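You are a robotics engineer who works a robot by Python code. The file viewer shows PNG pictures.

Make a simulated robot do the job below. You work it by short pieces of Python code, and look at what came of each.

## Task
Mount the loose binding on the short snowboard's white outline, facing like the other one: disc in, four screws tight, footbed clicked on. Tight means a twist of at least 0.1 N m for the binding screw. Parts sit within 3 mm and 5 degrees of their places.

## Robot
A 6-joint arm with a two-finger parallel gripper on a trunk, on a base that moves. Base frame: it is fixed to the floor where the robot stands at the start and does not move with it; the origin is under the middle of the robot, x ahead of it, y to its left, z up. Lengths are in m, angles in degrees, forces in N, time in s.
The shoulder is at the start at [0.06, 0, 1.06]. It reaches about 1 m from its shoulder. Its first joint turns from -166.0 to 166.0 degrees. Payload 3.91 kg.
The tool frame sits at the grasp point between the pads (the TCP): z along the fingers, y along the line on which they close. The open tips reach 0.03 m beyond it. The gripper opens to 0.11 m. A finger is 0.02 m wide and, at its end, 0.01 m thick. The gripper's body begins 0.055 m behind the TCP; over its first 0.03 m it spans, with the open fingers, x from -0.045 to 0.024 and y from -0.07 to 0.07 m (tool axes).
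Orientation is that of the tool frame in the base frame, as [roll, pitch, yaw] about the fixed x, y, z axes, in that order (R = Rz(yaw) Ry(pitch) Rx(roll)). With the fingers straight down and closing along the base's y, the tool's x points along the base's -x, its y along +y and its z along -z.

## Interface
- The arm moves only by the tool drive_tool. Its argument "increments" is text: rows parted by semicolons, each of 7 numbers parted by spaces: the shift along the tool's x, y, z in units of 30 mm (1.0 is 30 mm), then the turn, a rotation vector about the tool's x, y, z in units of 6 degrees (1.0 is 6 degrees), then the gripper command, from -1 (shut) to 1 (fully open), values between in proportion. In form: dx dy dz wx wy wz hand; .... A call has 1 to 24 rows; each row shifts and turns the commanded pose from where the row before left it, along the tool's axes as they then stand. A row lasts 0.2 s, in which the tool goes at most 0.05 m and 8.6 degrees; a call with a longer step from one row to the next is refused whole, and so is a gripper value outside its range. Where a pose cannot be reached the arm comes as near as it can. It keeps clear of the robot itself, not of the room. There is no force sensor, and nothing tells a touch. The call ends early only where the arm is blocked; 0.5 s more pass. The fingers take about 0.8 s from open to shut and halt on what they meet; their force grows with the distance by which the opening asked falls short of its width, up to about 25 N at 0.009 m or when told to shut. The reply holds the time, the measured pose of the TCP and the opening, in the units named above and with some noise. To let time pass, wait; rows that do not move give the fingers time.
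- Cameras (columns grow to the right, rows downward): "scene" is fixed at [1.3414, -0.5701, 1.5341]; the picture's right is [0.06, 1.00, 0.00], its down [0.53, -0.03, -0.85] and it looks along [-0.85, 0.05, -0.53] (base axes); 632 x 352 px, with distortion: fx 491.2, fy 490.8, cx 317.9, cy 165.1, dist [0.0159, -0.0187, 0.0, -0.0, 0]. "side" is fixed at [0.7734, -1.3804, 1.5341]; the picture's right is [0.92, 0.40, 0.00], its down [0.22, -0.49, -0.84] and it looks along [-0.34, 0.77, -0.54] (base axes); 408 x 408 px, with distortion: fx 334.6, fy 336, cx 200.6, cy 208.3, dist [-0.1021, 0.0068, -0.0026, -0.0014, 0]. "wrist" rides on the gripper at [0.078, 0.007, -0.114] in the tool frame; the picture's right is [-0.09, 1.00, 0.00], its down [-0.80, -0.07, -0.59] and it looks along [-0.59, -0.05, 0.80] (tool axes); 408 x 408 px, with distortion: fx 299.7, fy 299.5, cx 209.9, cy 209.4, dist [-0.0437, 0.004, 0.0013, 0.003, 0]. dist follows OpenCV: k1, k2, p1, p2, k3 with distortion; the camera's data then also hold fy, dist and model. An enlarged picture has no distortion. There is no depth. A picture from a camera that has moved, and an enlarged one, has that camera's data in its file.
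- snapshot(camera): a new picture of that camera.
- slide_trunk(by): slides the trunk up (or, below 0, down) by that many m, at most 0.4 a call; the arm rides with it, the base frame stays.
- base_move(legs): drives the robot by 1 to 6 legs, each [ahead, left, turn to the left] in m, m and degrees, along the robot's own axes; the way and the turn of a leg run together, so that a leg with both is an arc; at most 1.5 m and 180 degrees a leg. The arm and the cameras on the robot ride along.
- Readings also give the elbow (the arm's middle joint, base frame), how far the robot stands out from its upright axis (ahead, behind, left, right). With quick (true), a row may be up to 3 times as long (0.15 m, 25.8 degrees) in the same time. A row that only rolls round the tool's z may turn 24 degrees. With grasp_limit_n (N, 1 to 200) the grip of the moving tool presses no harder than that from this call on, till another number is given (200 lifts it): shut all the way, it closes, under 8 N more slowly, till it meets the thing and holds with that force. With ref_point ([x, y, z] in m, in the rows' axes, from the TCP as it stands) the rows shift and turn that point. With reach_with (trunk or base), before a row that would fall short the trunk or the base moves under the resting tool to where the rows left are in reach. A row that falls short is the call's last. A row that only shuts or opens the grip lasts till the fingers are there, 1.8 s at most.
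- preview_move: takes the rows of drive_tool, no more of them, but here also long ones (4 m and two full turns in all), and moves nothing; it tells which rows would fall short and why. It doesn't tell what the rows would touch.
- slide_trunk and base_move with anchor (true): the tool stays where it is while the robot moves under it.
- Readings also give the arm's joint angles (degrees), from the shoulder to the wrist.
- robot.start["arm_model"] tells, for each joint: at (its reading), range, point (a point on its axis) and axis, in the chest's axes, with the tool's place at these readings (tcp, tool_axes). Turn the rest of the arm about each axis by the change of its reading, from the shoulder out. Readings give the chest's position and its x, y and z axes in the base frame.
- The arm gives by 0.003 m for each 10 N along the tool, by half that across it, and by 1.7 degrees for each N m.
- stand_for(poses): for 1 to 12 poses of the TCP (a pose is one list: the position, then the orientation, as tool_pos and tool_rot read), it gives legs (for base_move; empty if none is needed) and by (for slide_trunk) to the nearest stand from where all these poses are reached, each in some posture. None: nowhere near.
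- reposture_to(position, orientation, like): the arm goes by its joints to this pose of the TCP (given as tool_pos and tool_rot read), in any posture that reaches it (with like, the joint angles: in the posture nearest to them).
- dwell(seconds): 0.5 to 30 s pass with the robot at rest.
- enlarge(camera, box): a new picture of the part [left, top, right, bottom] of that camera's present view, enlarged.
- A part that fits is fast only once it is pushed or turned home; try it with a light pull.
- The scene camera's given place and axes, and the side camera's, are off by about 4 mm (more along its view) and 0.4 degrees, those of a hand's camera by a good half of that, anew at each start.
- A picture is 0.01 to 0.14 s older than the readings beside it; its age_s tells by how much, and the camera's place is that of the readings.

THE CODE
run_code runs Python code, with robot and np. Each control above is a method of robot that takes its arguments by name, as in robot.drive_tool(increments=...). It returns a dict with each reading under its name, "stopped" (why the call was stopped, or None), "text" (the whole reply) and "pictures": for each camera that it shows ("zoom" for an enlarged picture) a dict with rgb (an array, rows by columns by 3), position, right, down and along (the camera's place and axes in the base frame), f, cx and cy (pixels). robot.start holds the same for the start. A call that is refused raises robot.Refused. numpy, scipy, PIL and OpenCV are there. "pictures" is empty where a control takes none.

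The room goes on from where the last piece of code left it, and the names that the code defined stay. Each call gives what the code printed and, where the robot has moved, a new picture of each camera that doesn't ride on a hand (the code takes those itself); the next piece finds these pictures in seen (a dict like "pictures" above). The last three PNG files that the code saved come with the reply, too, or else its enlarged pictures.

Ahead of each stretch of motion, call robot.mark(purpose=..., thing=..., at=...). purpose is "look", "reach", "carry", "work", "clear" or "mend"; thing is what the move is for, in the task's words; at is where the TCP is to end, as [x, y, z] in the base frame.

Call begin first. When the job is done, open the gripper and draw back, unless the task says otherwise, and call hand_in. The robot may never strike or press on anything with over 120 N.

Request:
begin()

```text
The code runs in /workdir/runs/start0.
clock: 0.0
tool_pos: [0.1558, -0.4132, 1.1989]
tool_rot: [179.8, 0.0, -180.0]
opening: 0.1099
joint angles: [68.1, 15.2, 0.0, 80.2, 0.0, 84.6, -68.1]
elbow: [0.0835, -0.0614, 1.4861]
trunk travel left (down, up): [-0.475, 0.065]
robot x, y, heading: [-0.0022, 0.0043, 0.0]
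stands out: [0.28, 0.28, 0.28, 0.484]
chest position: [-0.0002, -0.0007, 1.0598]
chest axes: [[1.0, 0.0, 0.0002], [0.0, 1.0, 0.0011], [-0.0002, -0.0011, 1.0]]
at 0 s; pictures: scene, side
```

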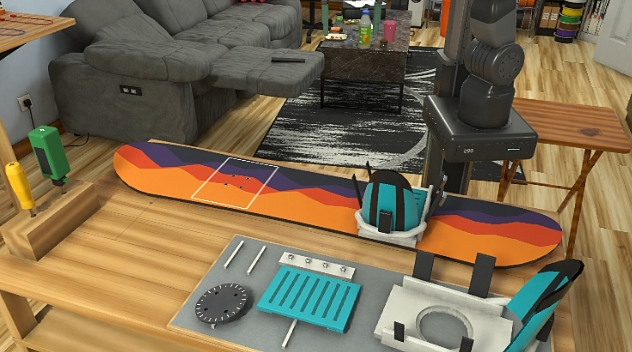

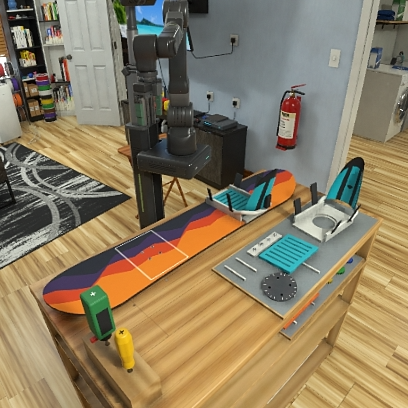

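```python
import json, numpy as np
from PIL import Image
print({k:v for k,v in robot.start.items() if k not in('pictures',)})
for k,p in robot.start['pictures'].items():
    print(k,{a:b for a,b in p.items() if a!='rgb'})
r=robot.enlarge(camera='scene',box=[150,220,390,352]); 
r=robot.enlarge(camera='scene',box=[350,230,610,352]); 
r=robot.enlarge(camera='scene',box=[320,150,480,260]); 
print({a:b for a,b in r['pictures']['zoom'].items() if a!='rgb'}, r['pictures']['zoom']['rgb'].shape)
```

```text
{'stopped': None, 'text': 'clock: 0.0\ntool_pos: [0.1558, -0.4132, 1.1989]\ntool_rot: [179.8, 0.0, -180.0]\nopening: 0.1099\njoint angles: [68.1, 15.2, 0.0, 80.2, 0.0, 84.6, -68.1]\nelbow: [0.0835, -0.0614, 1.4861]\ntrunk travel left (down, up): [-0.475, 0.065]\nrobot x, y, heading: [-0.0022, 0.0043, 0.0]\nstands out: [0.28, 0.28, 0.28, 0.484]\nchest position: [-0.0002, -0.0007, 1.0598]\nchest axes: [[1.0, 0.0, 0.0002], [0.0, 1.0, 0.0011], [-0.0002, -0.0011, 1.0]]', 'clock': 0.0, 'tool_pos': [0.1558, -0.4132, 1.1989], 'tool_rot': [179.8, 0.0, -180.0], 'opening': 0.1099, 'joint angles': [68.1, 15.2, 0.0, 80.2, 0.0, 84.6, -68.1], 'elbow': [0.0835, -0.0614, 1.4861], 'trunk travel left (down, up)': [-0.475, 0.065], 'robot x, y, heading': [-0.0022, 0.0043, 0.0], 'stands out': [0.28, 0.28, 0.28, 0.484], 'chest position': [-0.0002, -0.0007, 1.0598], 'chest axes': [[1.0, 0.0, 0.0002], [0.0, 1.0, 0.0011], [-0.0002, -0.0011, 1.0]], 'arm_model': {'at': [68.08, 15.21, 0.0, 80.18, -0.01, 84.61, -68.08], 'range': [[-164.0, 164.0], [-84.0, 118.0], [0.0, 0.0], [2.0, 152.0], [-164.0, 164.0], [-115.0, 115.0], [-172.0, 172.0]], 'point': [[0.0601, 0.001, -0.1799], [0.0602, 0.0012, 0.0001], [0.0728, -0.0301, 0.1246], [0.0843, -0.0583, 0.4282], [0.1254, -0.1604, 0.3677], [0.156, -0.4108, 0.345], [0.1559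, -0.4109, 0.275]], 'axis': [[-0.0002, -0.0011, -1.0], [0.9277, 0.3733, -0.0006], [0.0, 0.0, 0.0], [0.9277, 0.3733, -0.0006], [0.3716, -0.9237, -0.093], [0.9277, 0.3733, -0.0007], [-0.0002, -0.0012, -1.0]], 'slides': [False, False, False, False, False, False, False], 'tcp': [0.1559, -0.411, 0.14], 'tool_axes': [[-1.0, 0.0001, 0.0002], [0.0001, 1.0, -0.0012], [-0.0002, -0.0012, -1.0]]}}
scene {'position': array([ 1.3414, -0.5701,  1.5341]), 'right': array([0.0645, 0.9979, 0.    ]), 'down': array([ 0.5273, -0.0341, -0.849 ]), 'along': array([-0.8472,  0.0547, -0.5284]), 'f': 491.2, 'cx': 317.9, 'cy': 165.1, 'fy': 490.8, 'dist': array([ 0.0159, -0.0187,  0.    , -0.    ,  0.    ]), 'model': 'radial', 'age_s': 0.083}
wrist {'position': array([ 0.0779, -0.4066,  1.3127]), 'right': array([8.630e-02, 9.963e-01, 5.000e-04]), 'down': array([ 0.8003, -0.0696,  0.5955]), 'along': array([ 0.5934, -0.051 , -0.8033]), 'f': 299.7, 'cx': 209.9, 'cy': 209.4, 'fy': 299.5, 'dist': array([-0.0437,  0.004 ,  0.0013,  0.003 ,  0.    ]), 'model': 'radial', 'age_s': 0.04}
side {'position': array([ 0.7734, -1.3804,  1.5341]), 'right': array([0.9166, 0.3998, 0.    ]), 'down': array([ 0.2154, -0.4937, -0.8425]), 'along': array([-0.3368,  0.7723, -0.5387]), 'f': 334.6, 'cx': 200.6, 'cy': 208.3, 'fy': 336.0, 'dist': array([-0.1021,  0.0068, -0.0026, -0.0014,  0.    ]), 'model': 'radial', 'age_s': 0.124}
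{'position': array([ 1.3414, -0.5701,  1.5341]), 'right': array([0.0645, 0.9979, 0.    ]), 'down': array([ 0.5273, -0.0341, -0.849 ]), 'along': array([-0.8472,  0.0547, -0.5284]), 'f': 1567.6, 'cx': 54.3, 'cy': 48.0, 'age_s': 0.083} (351, 632, 3)
at 0 s; pictures: 002_zoom.png, 003_zoom.png, 004_zoom.png
```

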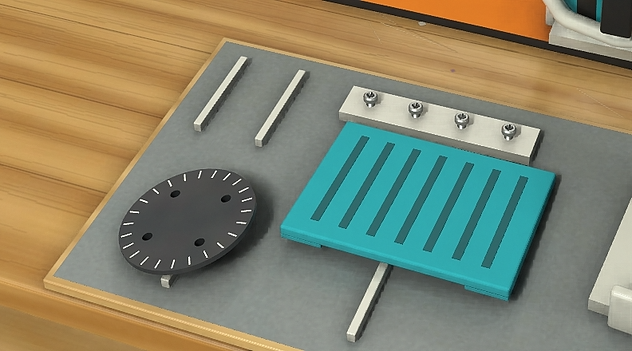

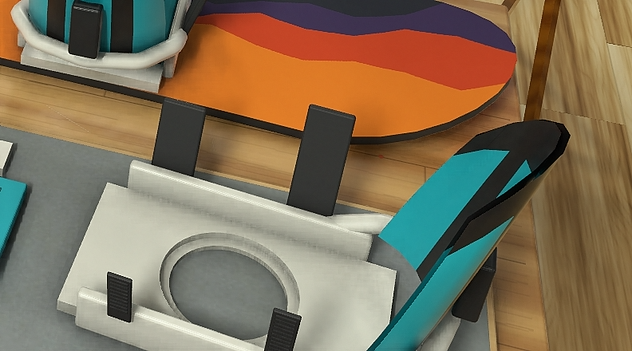

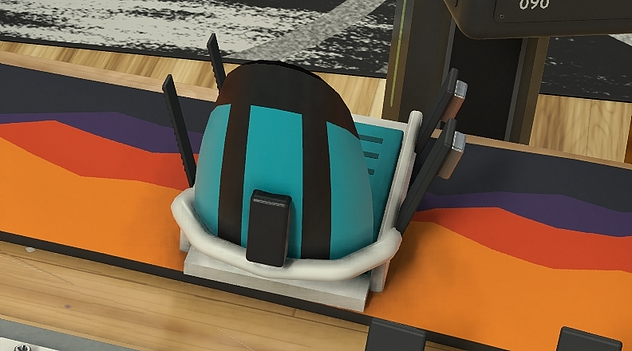

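```python
r=robot.enlarge(camera='scene',box=[170,145,300,220]); 
r=robot.enlarge(camera='scene',box=[0,110,130,270]); 
r=robot.enlarge(camera='side',box=[200,145,390,335]); 
```

```text
at 0 s; pictures: 005_zoom.png, 006_zoom.png, 007_zoom.png
```

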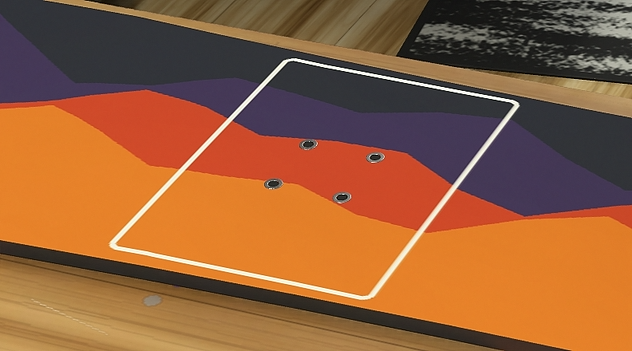

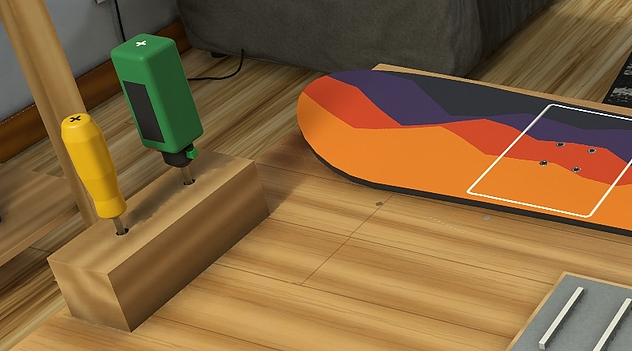

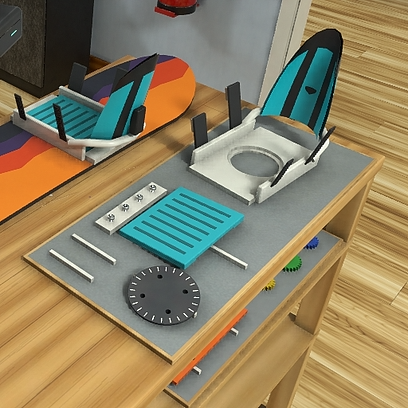

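```python
r=robot.enlarge(camera='side',box=[60,275,180,395]); 
r=robot.enlarge(camera='side',box=[200,160,300,260]); 
r=robot.snapshot(camera='wrist')
Image.fromarray(r['pictures']['wrist']['rgb']).resize((816,816)).save('w.png')
```

```text
at 0 s; pictures: w.png
```

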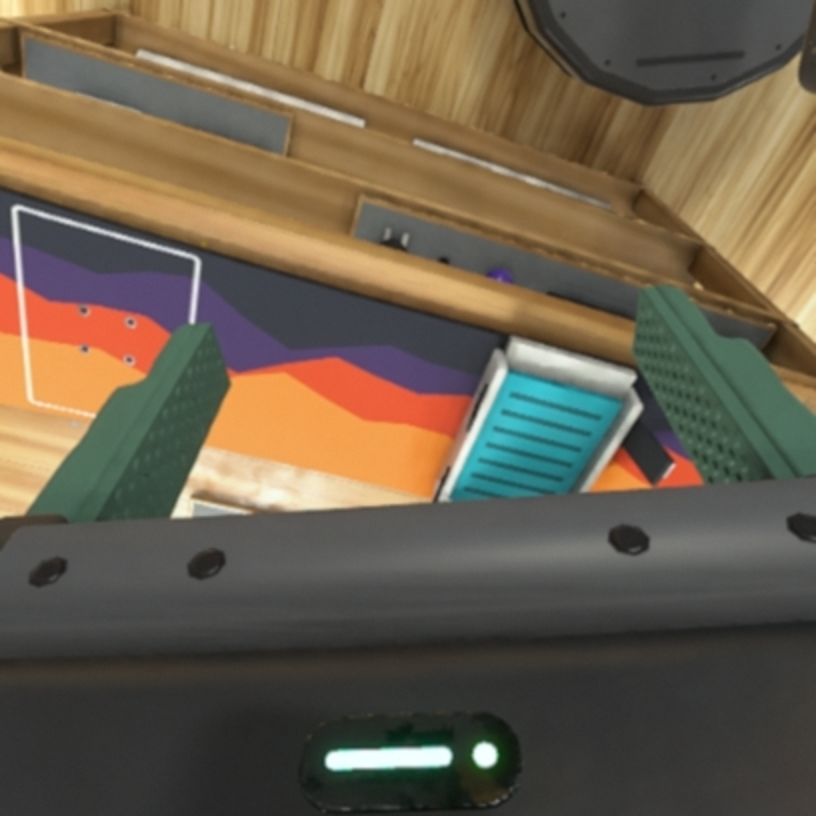

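```python
import cv2, os
from scipy.spatial.transform import Rotation as Rot
from PIL import ImageDraw
P={}
def Z(name,cam,box,scale=2):
    r=robot.enlarge(camera=cam,box=[int(b) for b in box]); p=r['pictures']['zoom']; P[name]=p
    im=Image.fromarray(p['rgb']); 
    im=im.resize((im.width*scale,im.height*scale),Image.LANCZOS); im.save(name+'.png'); p['scale']=scale
    return p
def ray(p,u,v,scaled=True):
    if isinstance(p,str): p=P[p]
    s=p.get('scale',1) if scaled else 1
    u=(u+0.5)/s-0.5; v=(v+0.5)/s-0.5
    fx=p['f']; fy=p.get('fy',fx)
    if 'dist' in p:
        K=np.array([[fx,0,p['cx']],[0,fy,p['cy']],[0,0,1]])
        x,y=cv2.undistortPoints(np.array([[[u,v]]],float),K,np.array(p['dist'],float))[0,0]
    else: x=(u-p['cx'])/fx; y=(v-p['cy'])/fy
    d=x*np.array(p['right'])+y*np.array(p['down'])+np.array(p['along'])
    return np.array(p['position'],float), d/np.linalg.norm(d)
def onz(p,u,v,z):
    o,d=ray(p,u,v); return o+d*(z-o[2])/d[2]
def tri(*obs):
    A=np.zeros((3,3));b=np.zeros(3);rs=[]
    for p,u,v in obs:
        o,d=ray(p,u,v); M=np.eye(3)-np.outer(d,d); A+=M;b+=M@o;rs.append((o,M))
    X=np.linalg.solve(A,b); return X,[round(float(np.linalg.norm(M@(X-o)))*1000,1) for o,M in rs]
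def proj(p,X):
    if isinstance(p,str): p=P[p]
    q=np.array(X,float)-p['position']; c=np.array([q@p['right'],q@p['down'],q@p['along']])
    fx=p['f']; fy=p.get('fy',fx)
    if 'dist' in p:
        K=np.array([[fx,0,p['cx']],[0,fy,p['cy']],[0,0,1]])
        uv=cv2.projectPoints(c[None],np.zeros(3),np.zeros(3),K,np.array(p['dist'],float))[0][0,0]
    else: uv=np.array([fx*c[0]/c[2]+p['cx'],fy*c[1]/c[2]+p['cy']])
    s=p.get('scale',1); return (uv+0.5)*s-0.5
np.set_printoptions(precision=4,suppress=True)
Z('sd_drv','side',[70,280,150,380]);Z('sd_b1','side',[200,160,290,240]);Z('sd_b2','side',[285,150,375,250])
print(P['sd_drv']['rgb'].shape,P['sd_b1']['rgb'].shape)
```

```text
(408, 408, 3) (408, 408, 3)
at 0 s; pictures: sd_drv.png, sd_b1.png, sd_b2.png
```

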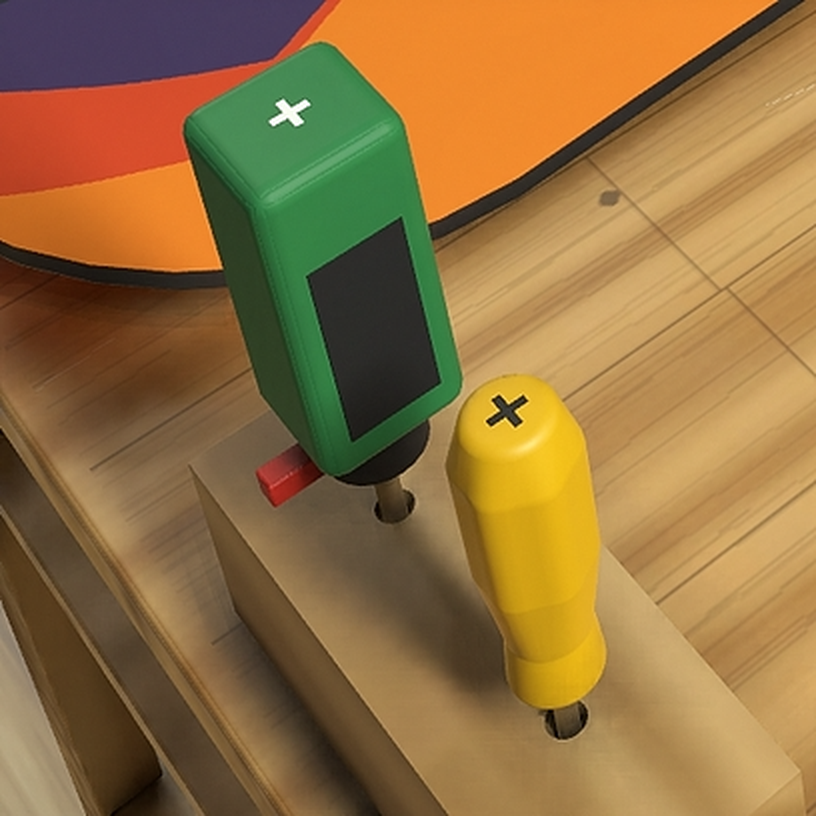

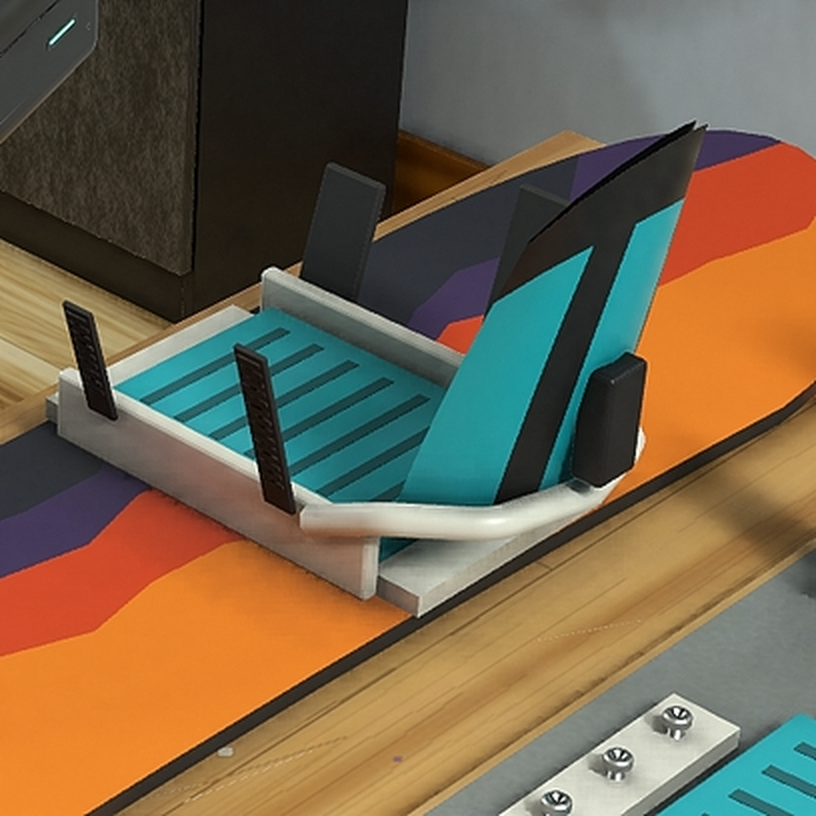

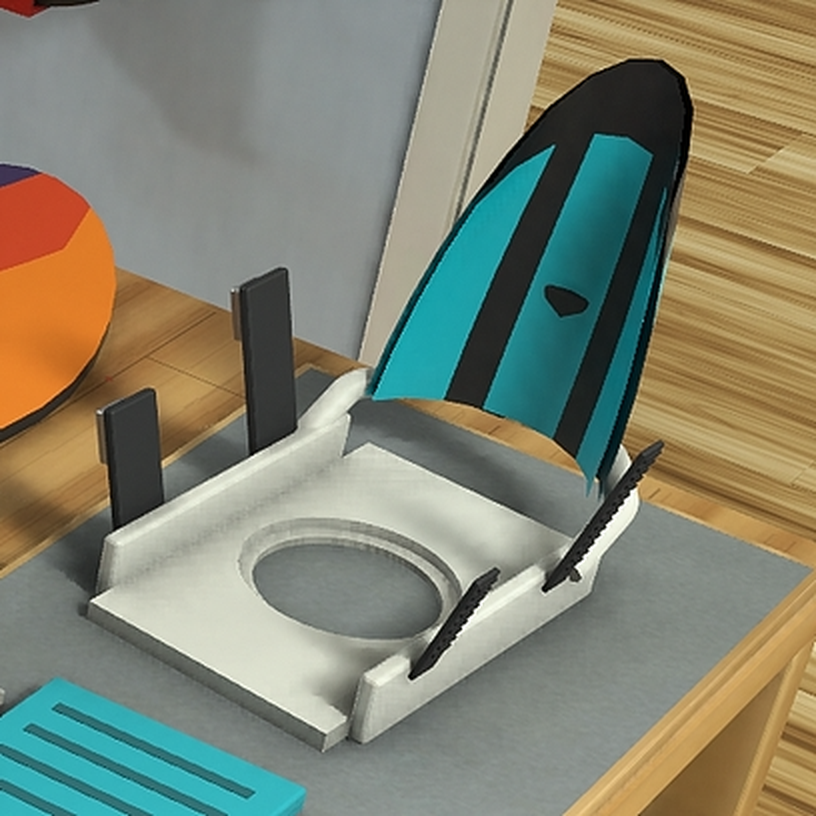

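```python
Z('sc_scr','scene',[270,240,375,298]);Z('sc_disc','scene',[175,272,280,335]);Z('sc_fb','scene',[245,260,375,352])
```

```text
at 0 s; pictures: sc_scr.png, sc_disc.png, sc_fb.png
```

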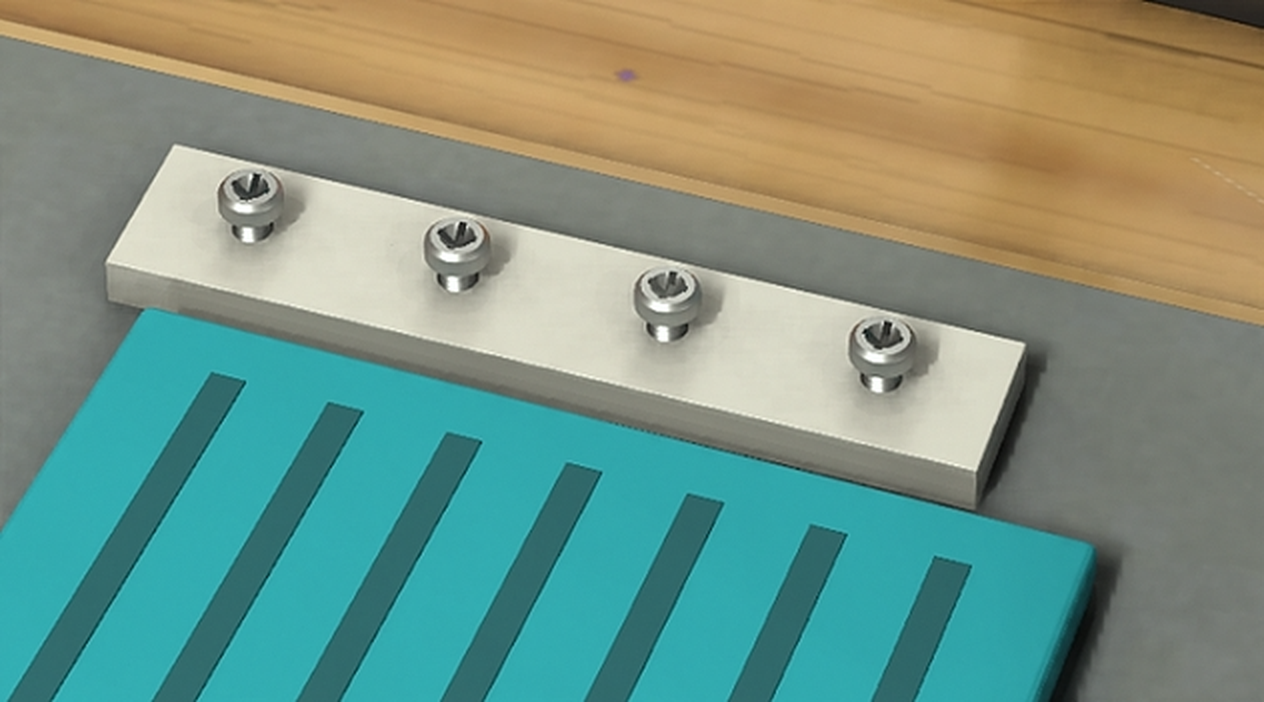

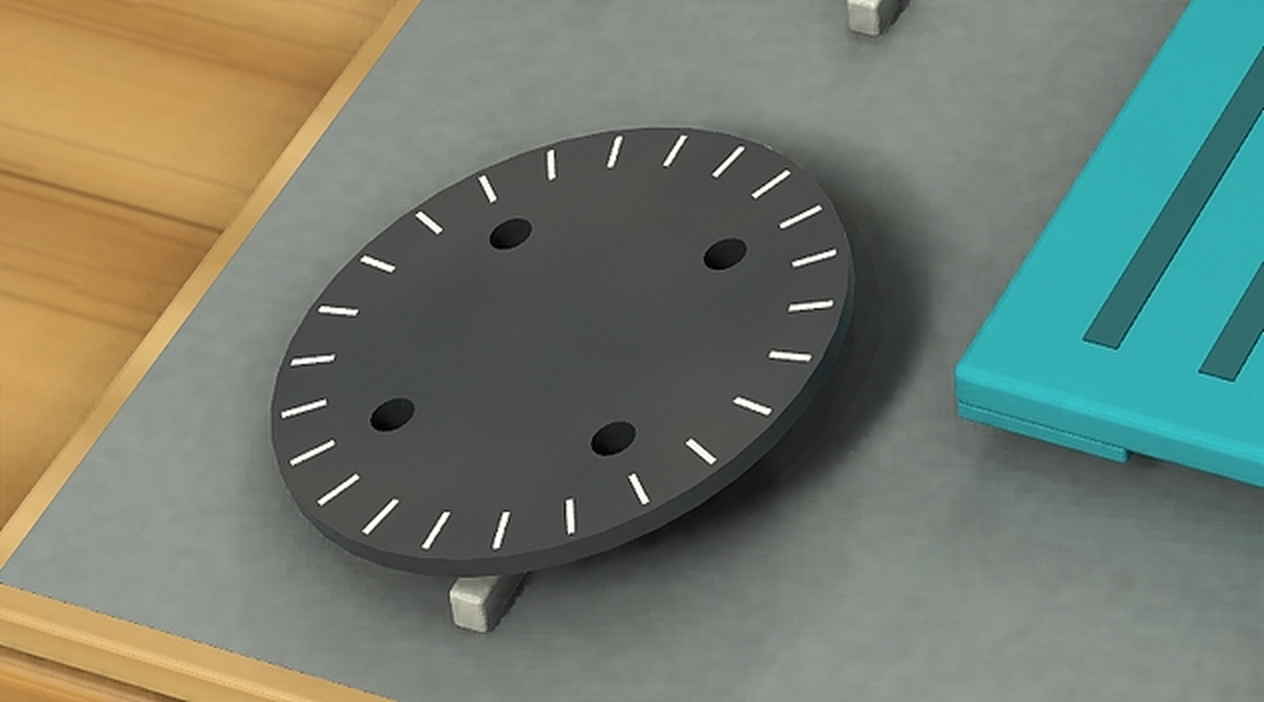

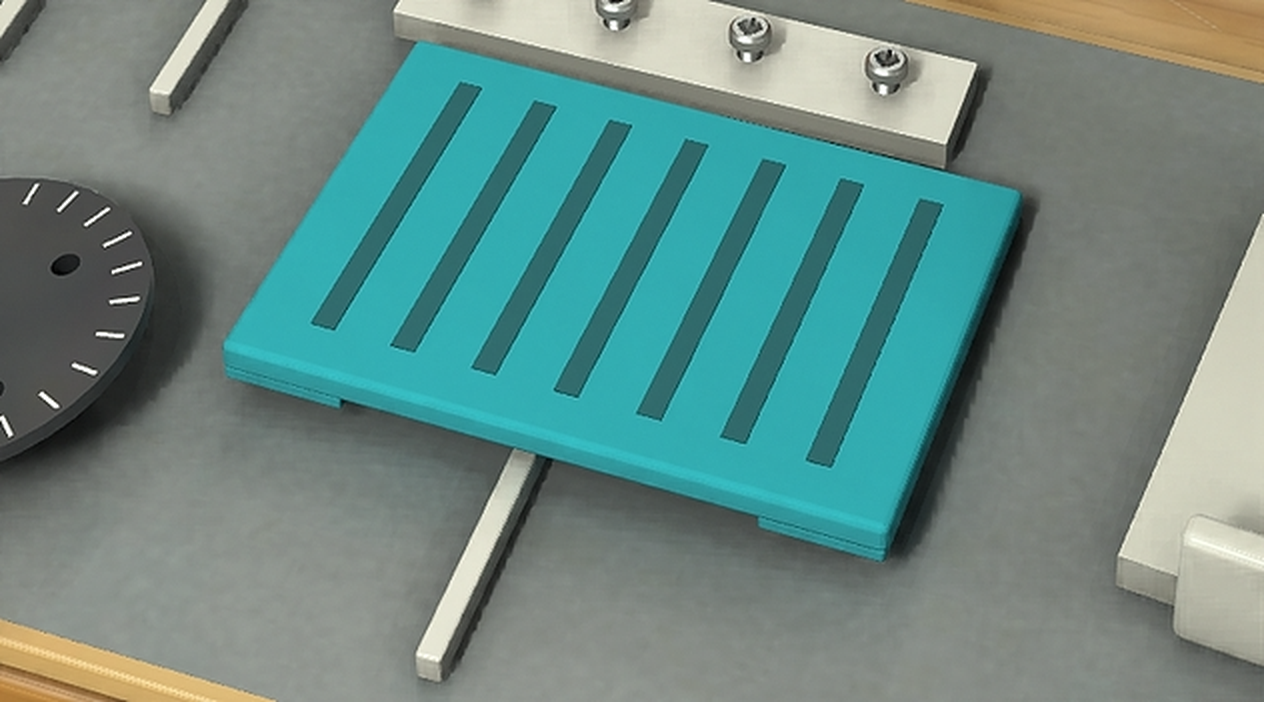

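```python
Z('sd_scr','side',[235,215,303,283]);Z('sd_disc','side',[245,250,313,318]);Z('sd_fb','side',[252,222,325,295])
```

```text
at 0 s; pictures: sd_scr.png, sd_disc.png, sd_fb.png
```

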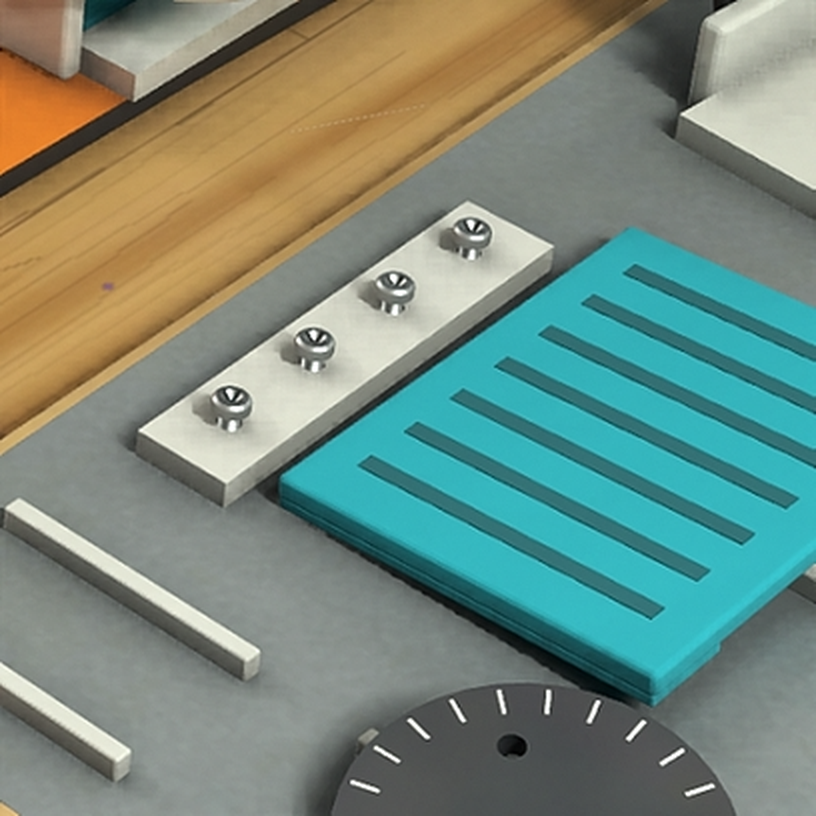

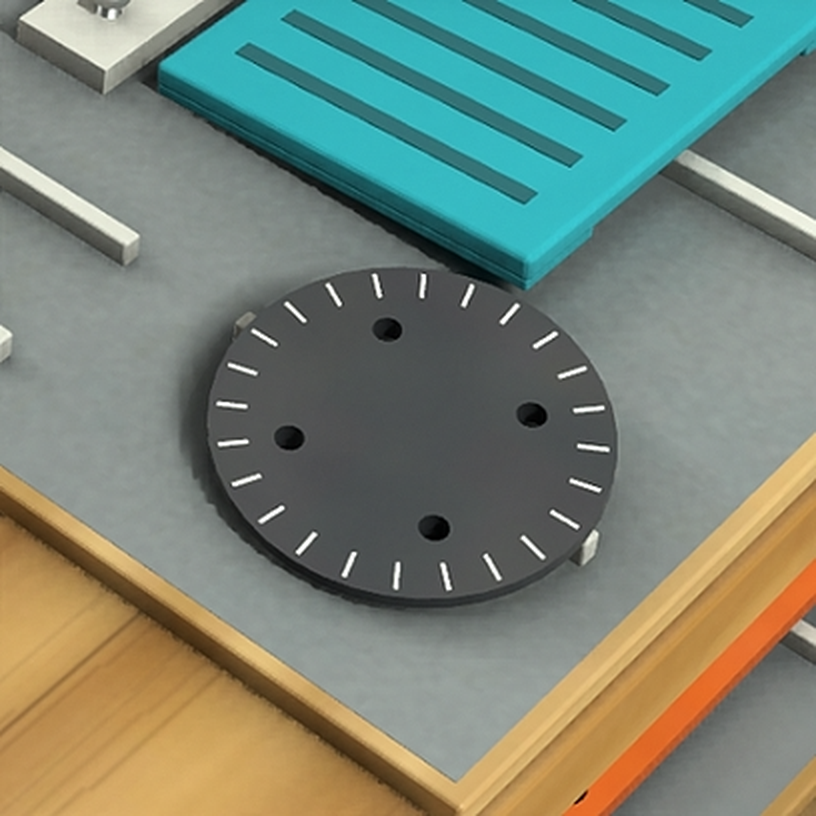

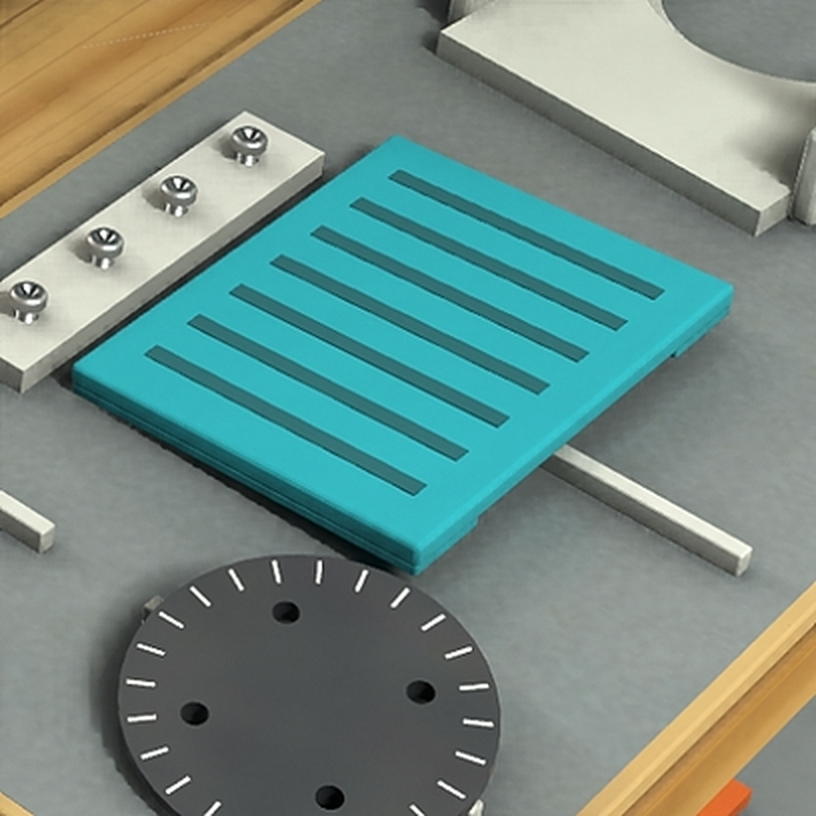

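```python
Z('sc_out','scene',[183,150,288,215]);Z('sd_out','side',[110,215,195,300]);Z('sc_drv','scene',[0,120,105,225])
```

```text
at 0 s; pictures: sc_out.png, sd_out.png, sc_drv.png
```

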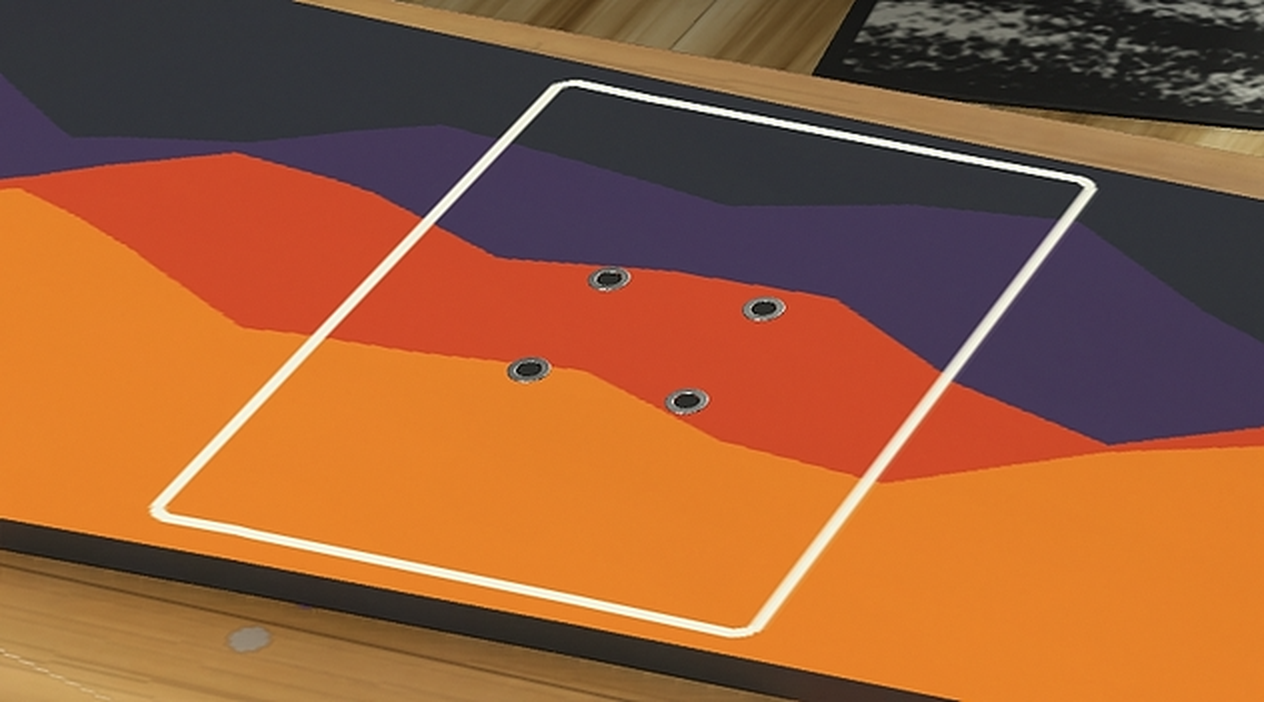

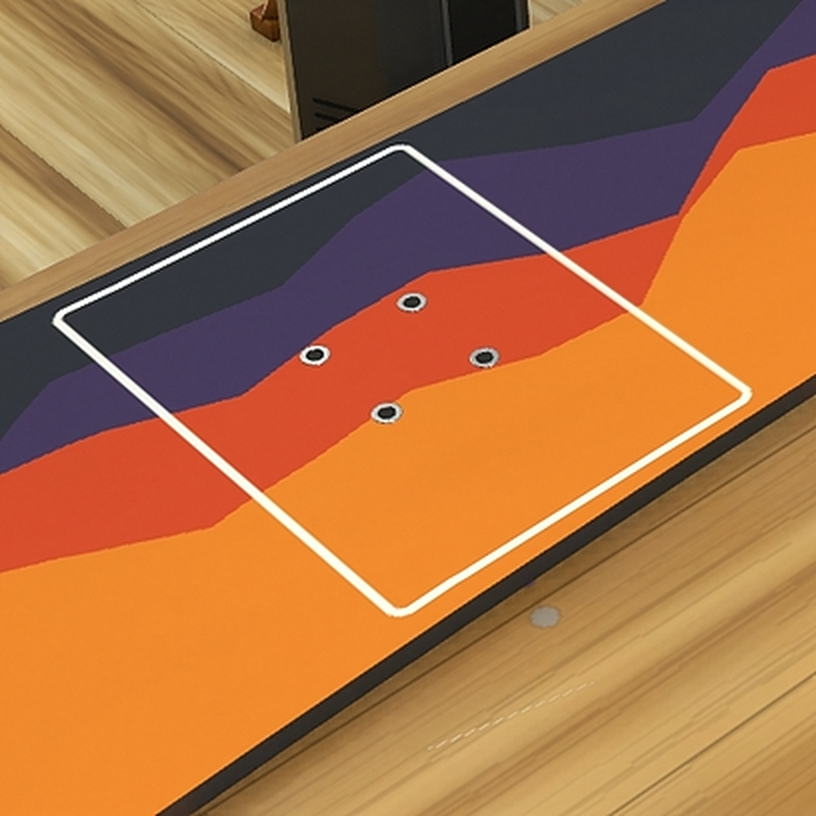

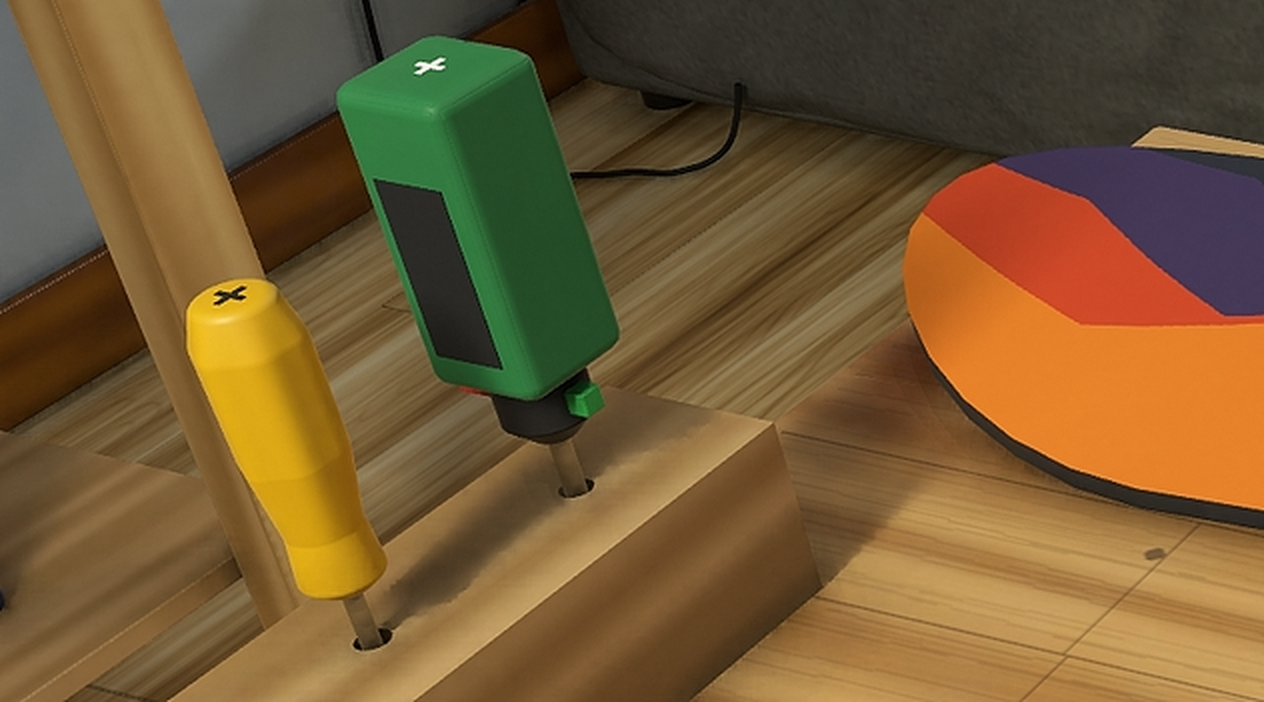

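```python
def T(n,*o):
    X,e=tri(*o); print(n,X,e); return X
ins=[T('ins',('sc_out',609,279),('sd_out',315,355)),T('ins',('sc_out',764,309),('sd_out',412,302)),T('ins',('sc_out',687,401),('sd_out',484,357)),T('ins',('sc_out',529,370),('sd_out',386,413))]
outl=[T('out',('sc_out',565,80),('sd_out',54,319)),T('out',('sc_out',1097,182),('sd_out',401,144)),T('out',('sc_out',750,637),('sd_out',752,395)),T('out',('sc_out',150,514),('sd_out',399,617))]
scr=[T('scr',('sc_scr',251,186),('sd_scr',231,397)),T('scr',('sc_scr',457,235),('sd_scr',314,339)),T('scr',('sc_scr',668,284),('sd_scr',394,283)),T('scr',('sc_scr',883,333),('sd_scr',471,228))]
blk=[T('blk',('sc_scr',175,145),('sd_scr',137,433)),T('blk',('sc_scr',1026,343),('sd_scr',469,201)),T('blk',('sc_scr',977,471),('sd_scr',554,245)),T('blk',('sc_scr',106,263),('sd_scr',224,483))]
T('blkbot',('sc_scr',108,302),('sd_scr',224,506))
dh=[T('dh',('sc_disc',511,233),('sd_disc',289,437)),T('dh',('sc_disc',725,253),('sd_disc',387,329)),T('dh',('sc_disc',613,438),('sd_disc',531,414)),T('dh',('sc_disc',393,414),('sd_disc',434,528))]
fb=[T('fb',('sc_fb',417,42),('sd_fb',74,366)),T('fb',('sc_fb',1021,190),('sd_fb',396,135)),T('fb',('sc_fb',887,530),('sd_fb',733,284)),T('fb',('sc_fb',224,345),('sd_fb',416,549))]
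T('rail',('sc_fb',429,657),('sd_fb',745,552))
T('rail',('sc_fb',160,93),('sd_fb',47,530))
gt=T('gtop',('sc_drv',429,66),('sd_drv',290,113));gh=T('ghole',('sc_drv',576,487),('sd_drv',394,507))
yt=T('ytop',('sc_drv',230,295),('sd_drv',507,411));yh=T('yhole',('sc_drv',372,640),('sd_drv',566,720))
```

```text
ins [ 0.2848 -0.7161  0.854 ] [2.1, 2.1]
ins [ 0.2999 -0.679   0.8538] [2.0, 2.0]
ins [ 0.3363 -0.6943  0.8536] [2.2, 2.2]
ins [ 0.3211 -0.7313  0.8535] [2.3, 2.3]
out [ 0.194  -0.7345  0.8541] [1.5, 1.5]
out [ 0.2497 -0.602   0.8537] [1.6, 1.6]
out [ 0.4251 -0.6749  0.8525] [2.1, 2.1]
out [ 0.3723 -0.8091  0.8535] [2.5, 2.5]
scr [ 0.6063 -0.5756  0.8695] [2.1, 2.1]
scr [ 0.62   -0.5424  0.8692] [2.0, 2.0]
scr [ 0.6336 -0.509   0.8691] [1.8, 1.8]
scr [ 0.6473 -0.4757  0.8692] [1.7, 1.7]
blk [ 0.585  -0.5883  0.86  ] [2.0, 2.0]
blk [ 0.6423 -0.4518  0.8608] [1.7, 1.7]
blk [ 0.6693 -0.4629  0.8605] [2.1, 2.1]
blk [ 0.6123 -0.5996  0.8602] [2.6, 2.6]
blkbot [ 0.613  -0.5995  0.8524] [2.7, 2.7]
dh [ 0.6894 -0.7123  0.8625] [2.7, 2.7]
dh [ 0.7035 -0.6758  0.8702] [2.6, 2.6]
dh [ 0.7407 -0.6901  0.8702] [2.8, 2.8]
dh [ 0.7267 -0.7267  0.8624] [2.7, 2.7]
fb [ 0.6257 -0.5936  0.8619] [2.3, 2.3]
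fb [ 0.6878 -0.4472  0.8621] [1.6, 1.6]
fb [ 0.7925 -0.4913  0.8697] [2.3, 2.3]
fb [ 0.7297 -0.6376  0.869 ] [2.6, 2.6]
rail [ 0.8099 -0.5913  0.8582] [2.5, 2.5]
rail [ 0.6363 -0.6583  0.8587] [2.4, 2.4]
gtop [ 0.4216 -1.0691  1.0706] [3.2, 3.2]
ghole [ 0.4211 -1.067   0.9144] [3.3, 3.3]
ytop [ 0.5017 -1.1009  1.04  ] [3.6, 3.6]
yhole [ 0.4992 -1.0995  0.9136] [3.8, 3.8]
at 0 s; pictures: none, as the robot has not moved
```

```python
Z('sc_b2','scene',[365,245,525,352]);Z('sc_b2h','scene',[470,245,600,352]);Z('sc_b1','scene',[335,155,465,255])
```

```text
at 0 s; pictures: sc_b2.png, sc_b2h.png, sc_b1.png
```

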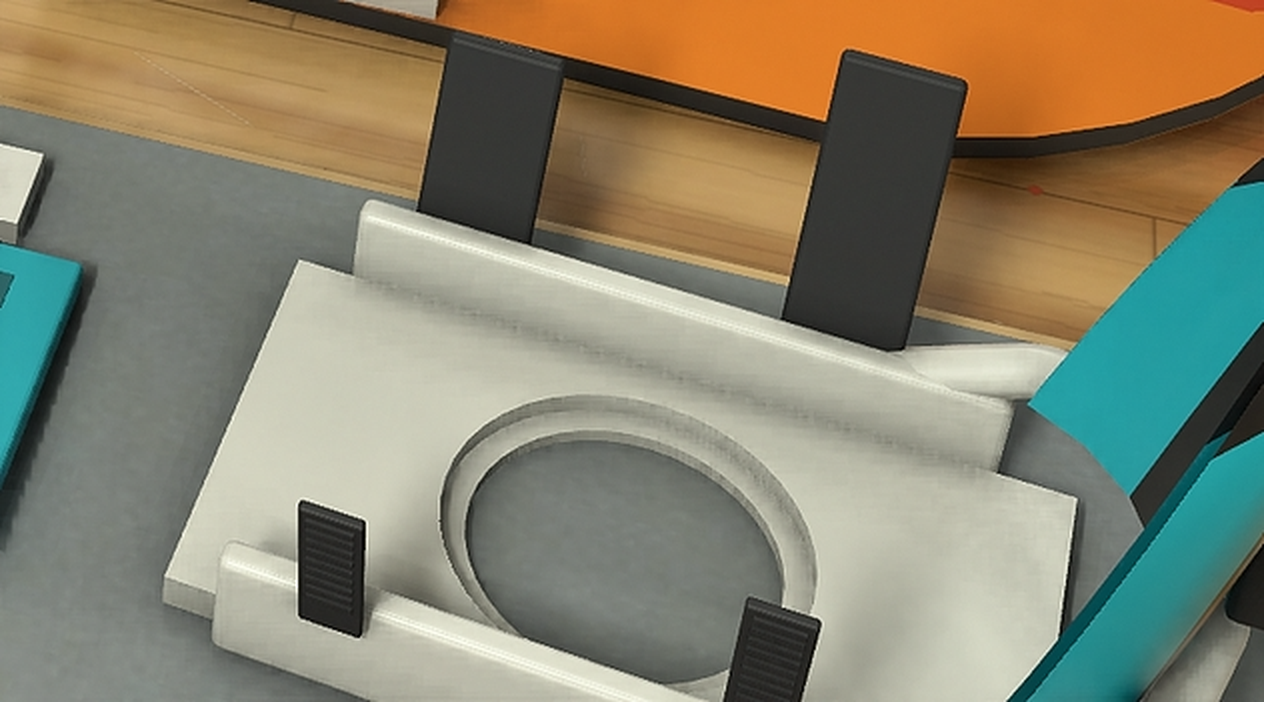

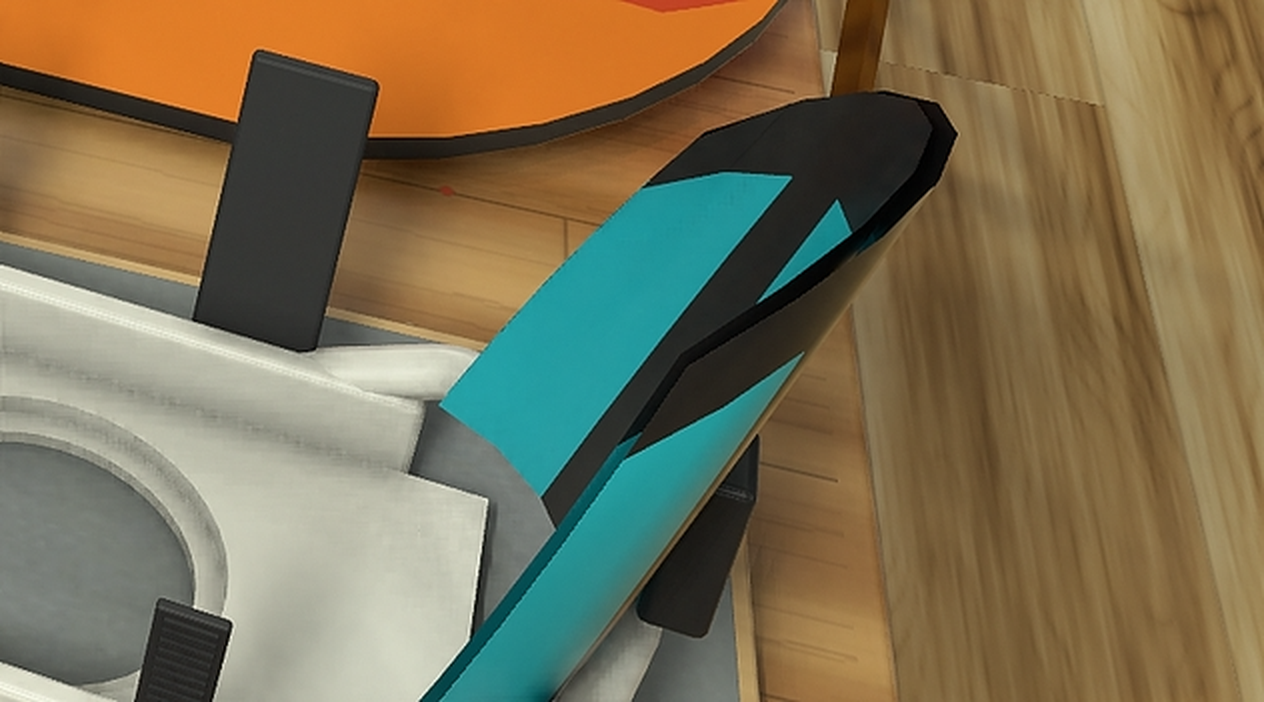

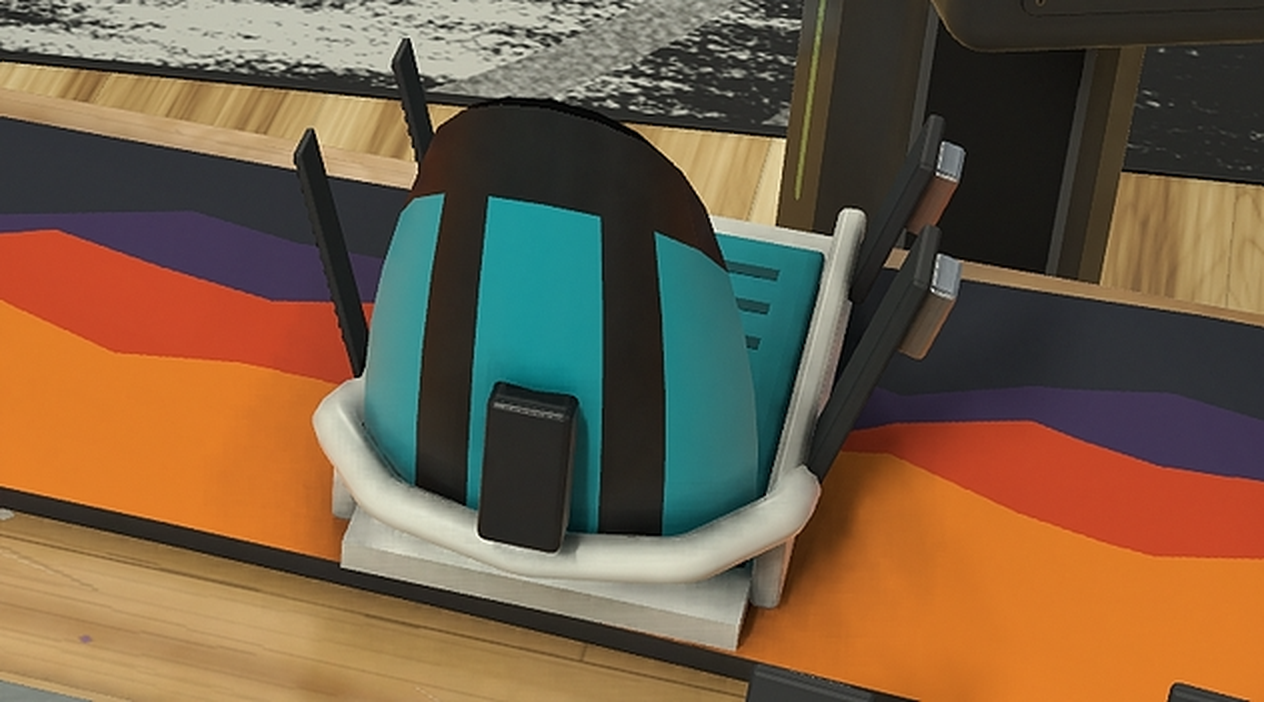

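```python
Z('w0_out','wrist',[0,90,125,215]);Z('w0_b1','wrist',[205,140,345,280]);Z('w0_fl','wrist',[30,150,140,260])
print({a:b for a,b in P['w0_out'].items() if a!='rgb'})
```

```text
{'position': array([ 0.0779, -0.4066,  1.3127]), 'right': array([0.0863, 0.9963, 0.0005]), 'down': array([ 0.8003, -0.0696,  0.5955]), 'along': array([ 0.5934, -0.051 , -0.8033]), 'f': 922.2, 'cx': 670.5, 'cy': 386.0, 'age_s': 0.04, 'scale': 2}
at 0 s; pictures: w0_out.png, w0_b1.png, w0_fl.png
```

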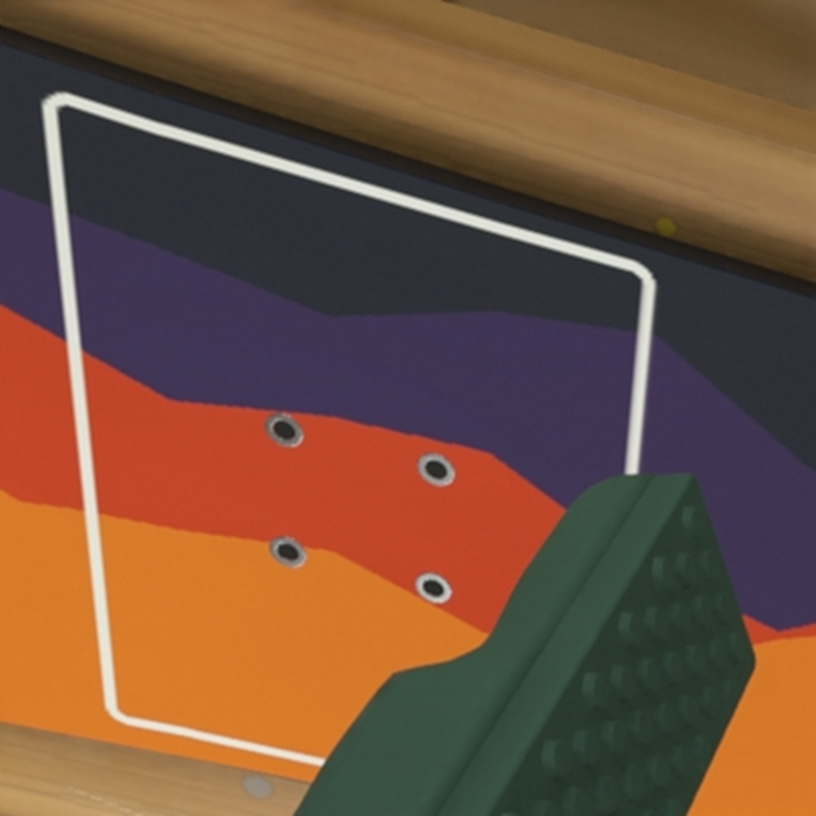

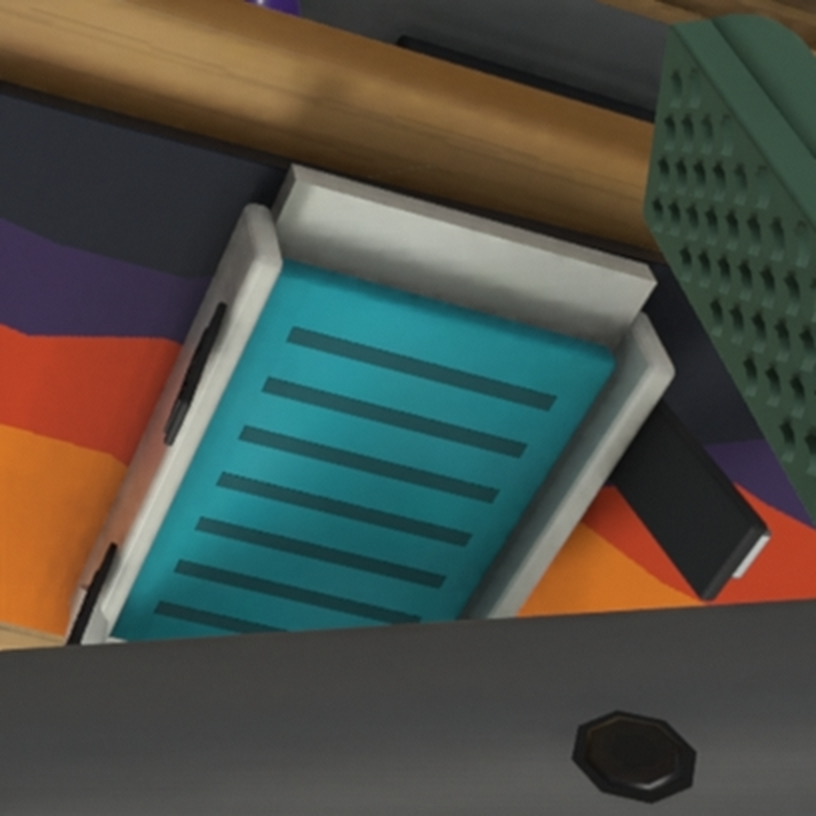

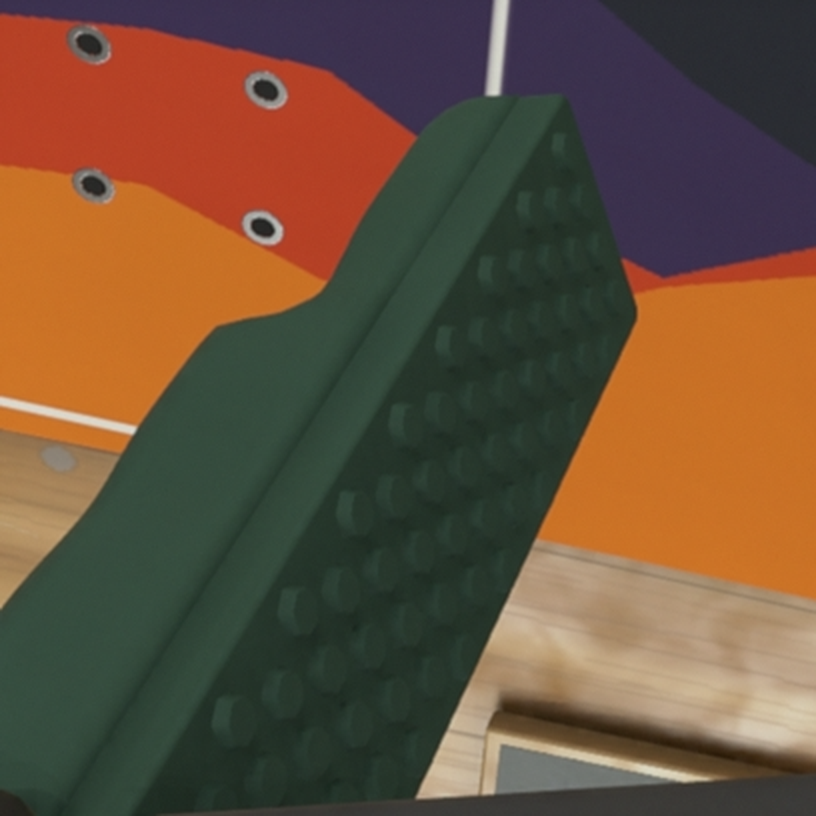

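```python
S=robot.start['pictures']
tp=np.array(robot.start['tool_pos'])
for c in('scene','side'): print(c,proj(S[c],tp))
Z('sc_g0','scene',[300,0,405,58]);u,v=proj(S['side'],tp);Z('sd_g0','side',[u-45,v-55,u+45,v+35]);Z('w0_fr','wrist',[300,130,408,240])
```

```text
scene [351.0008  22.261 ]
side [148.164  111.9922]
at 0 s; pictures: sc_g0.png, sd_g0.png, w0_fr.png
```

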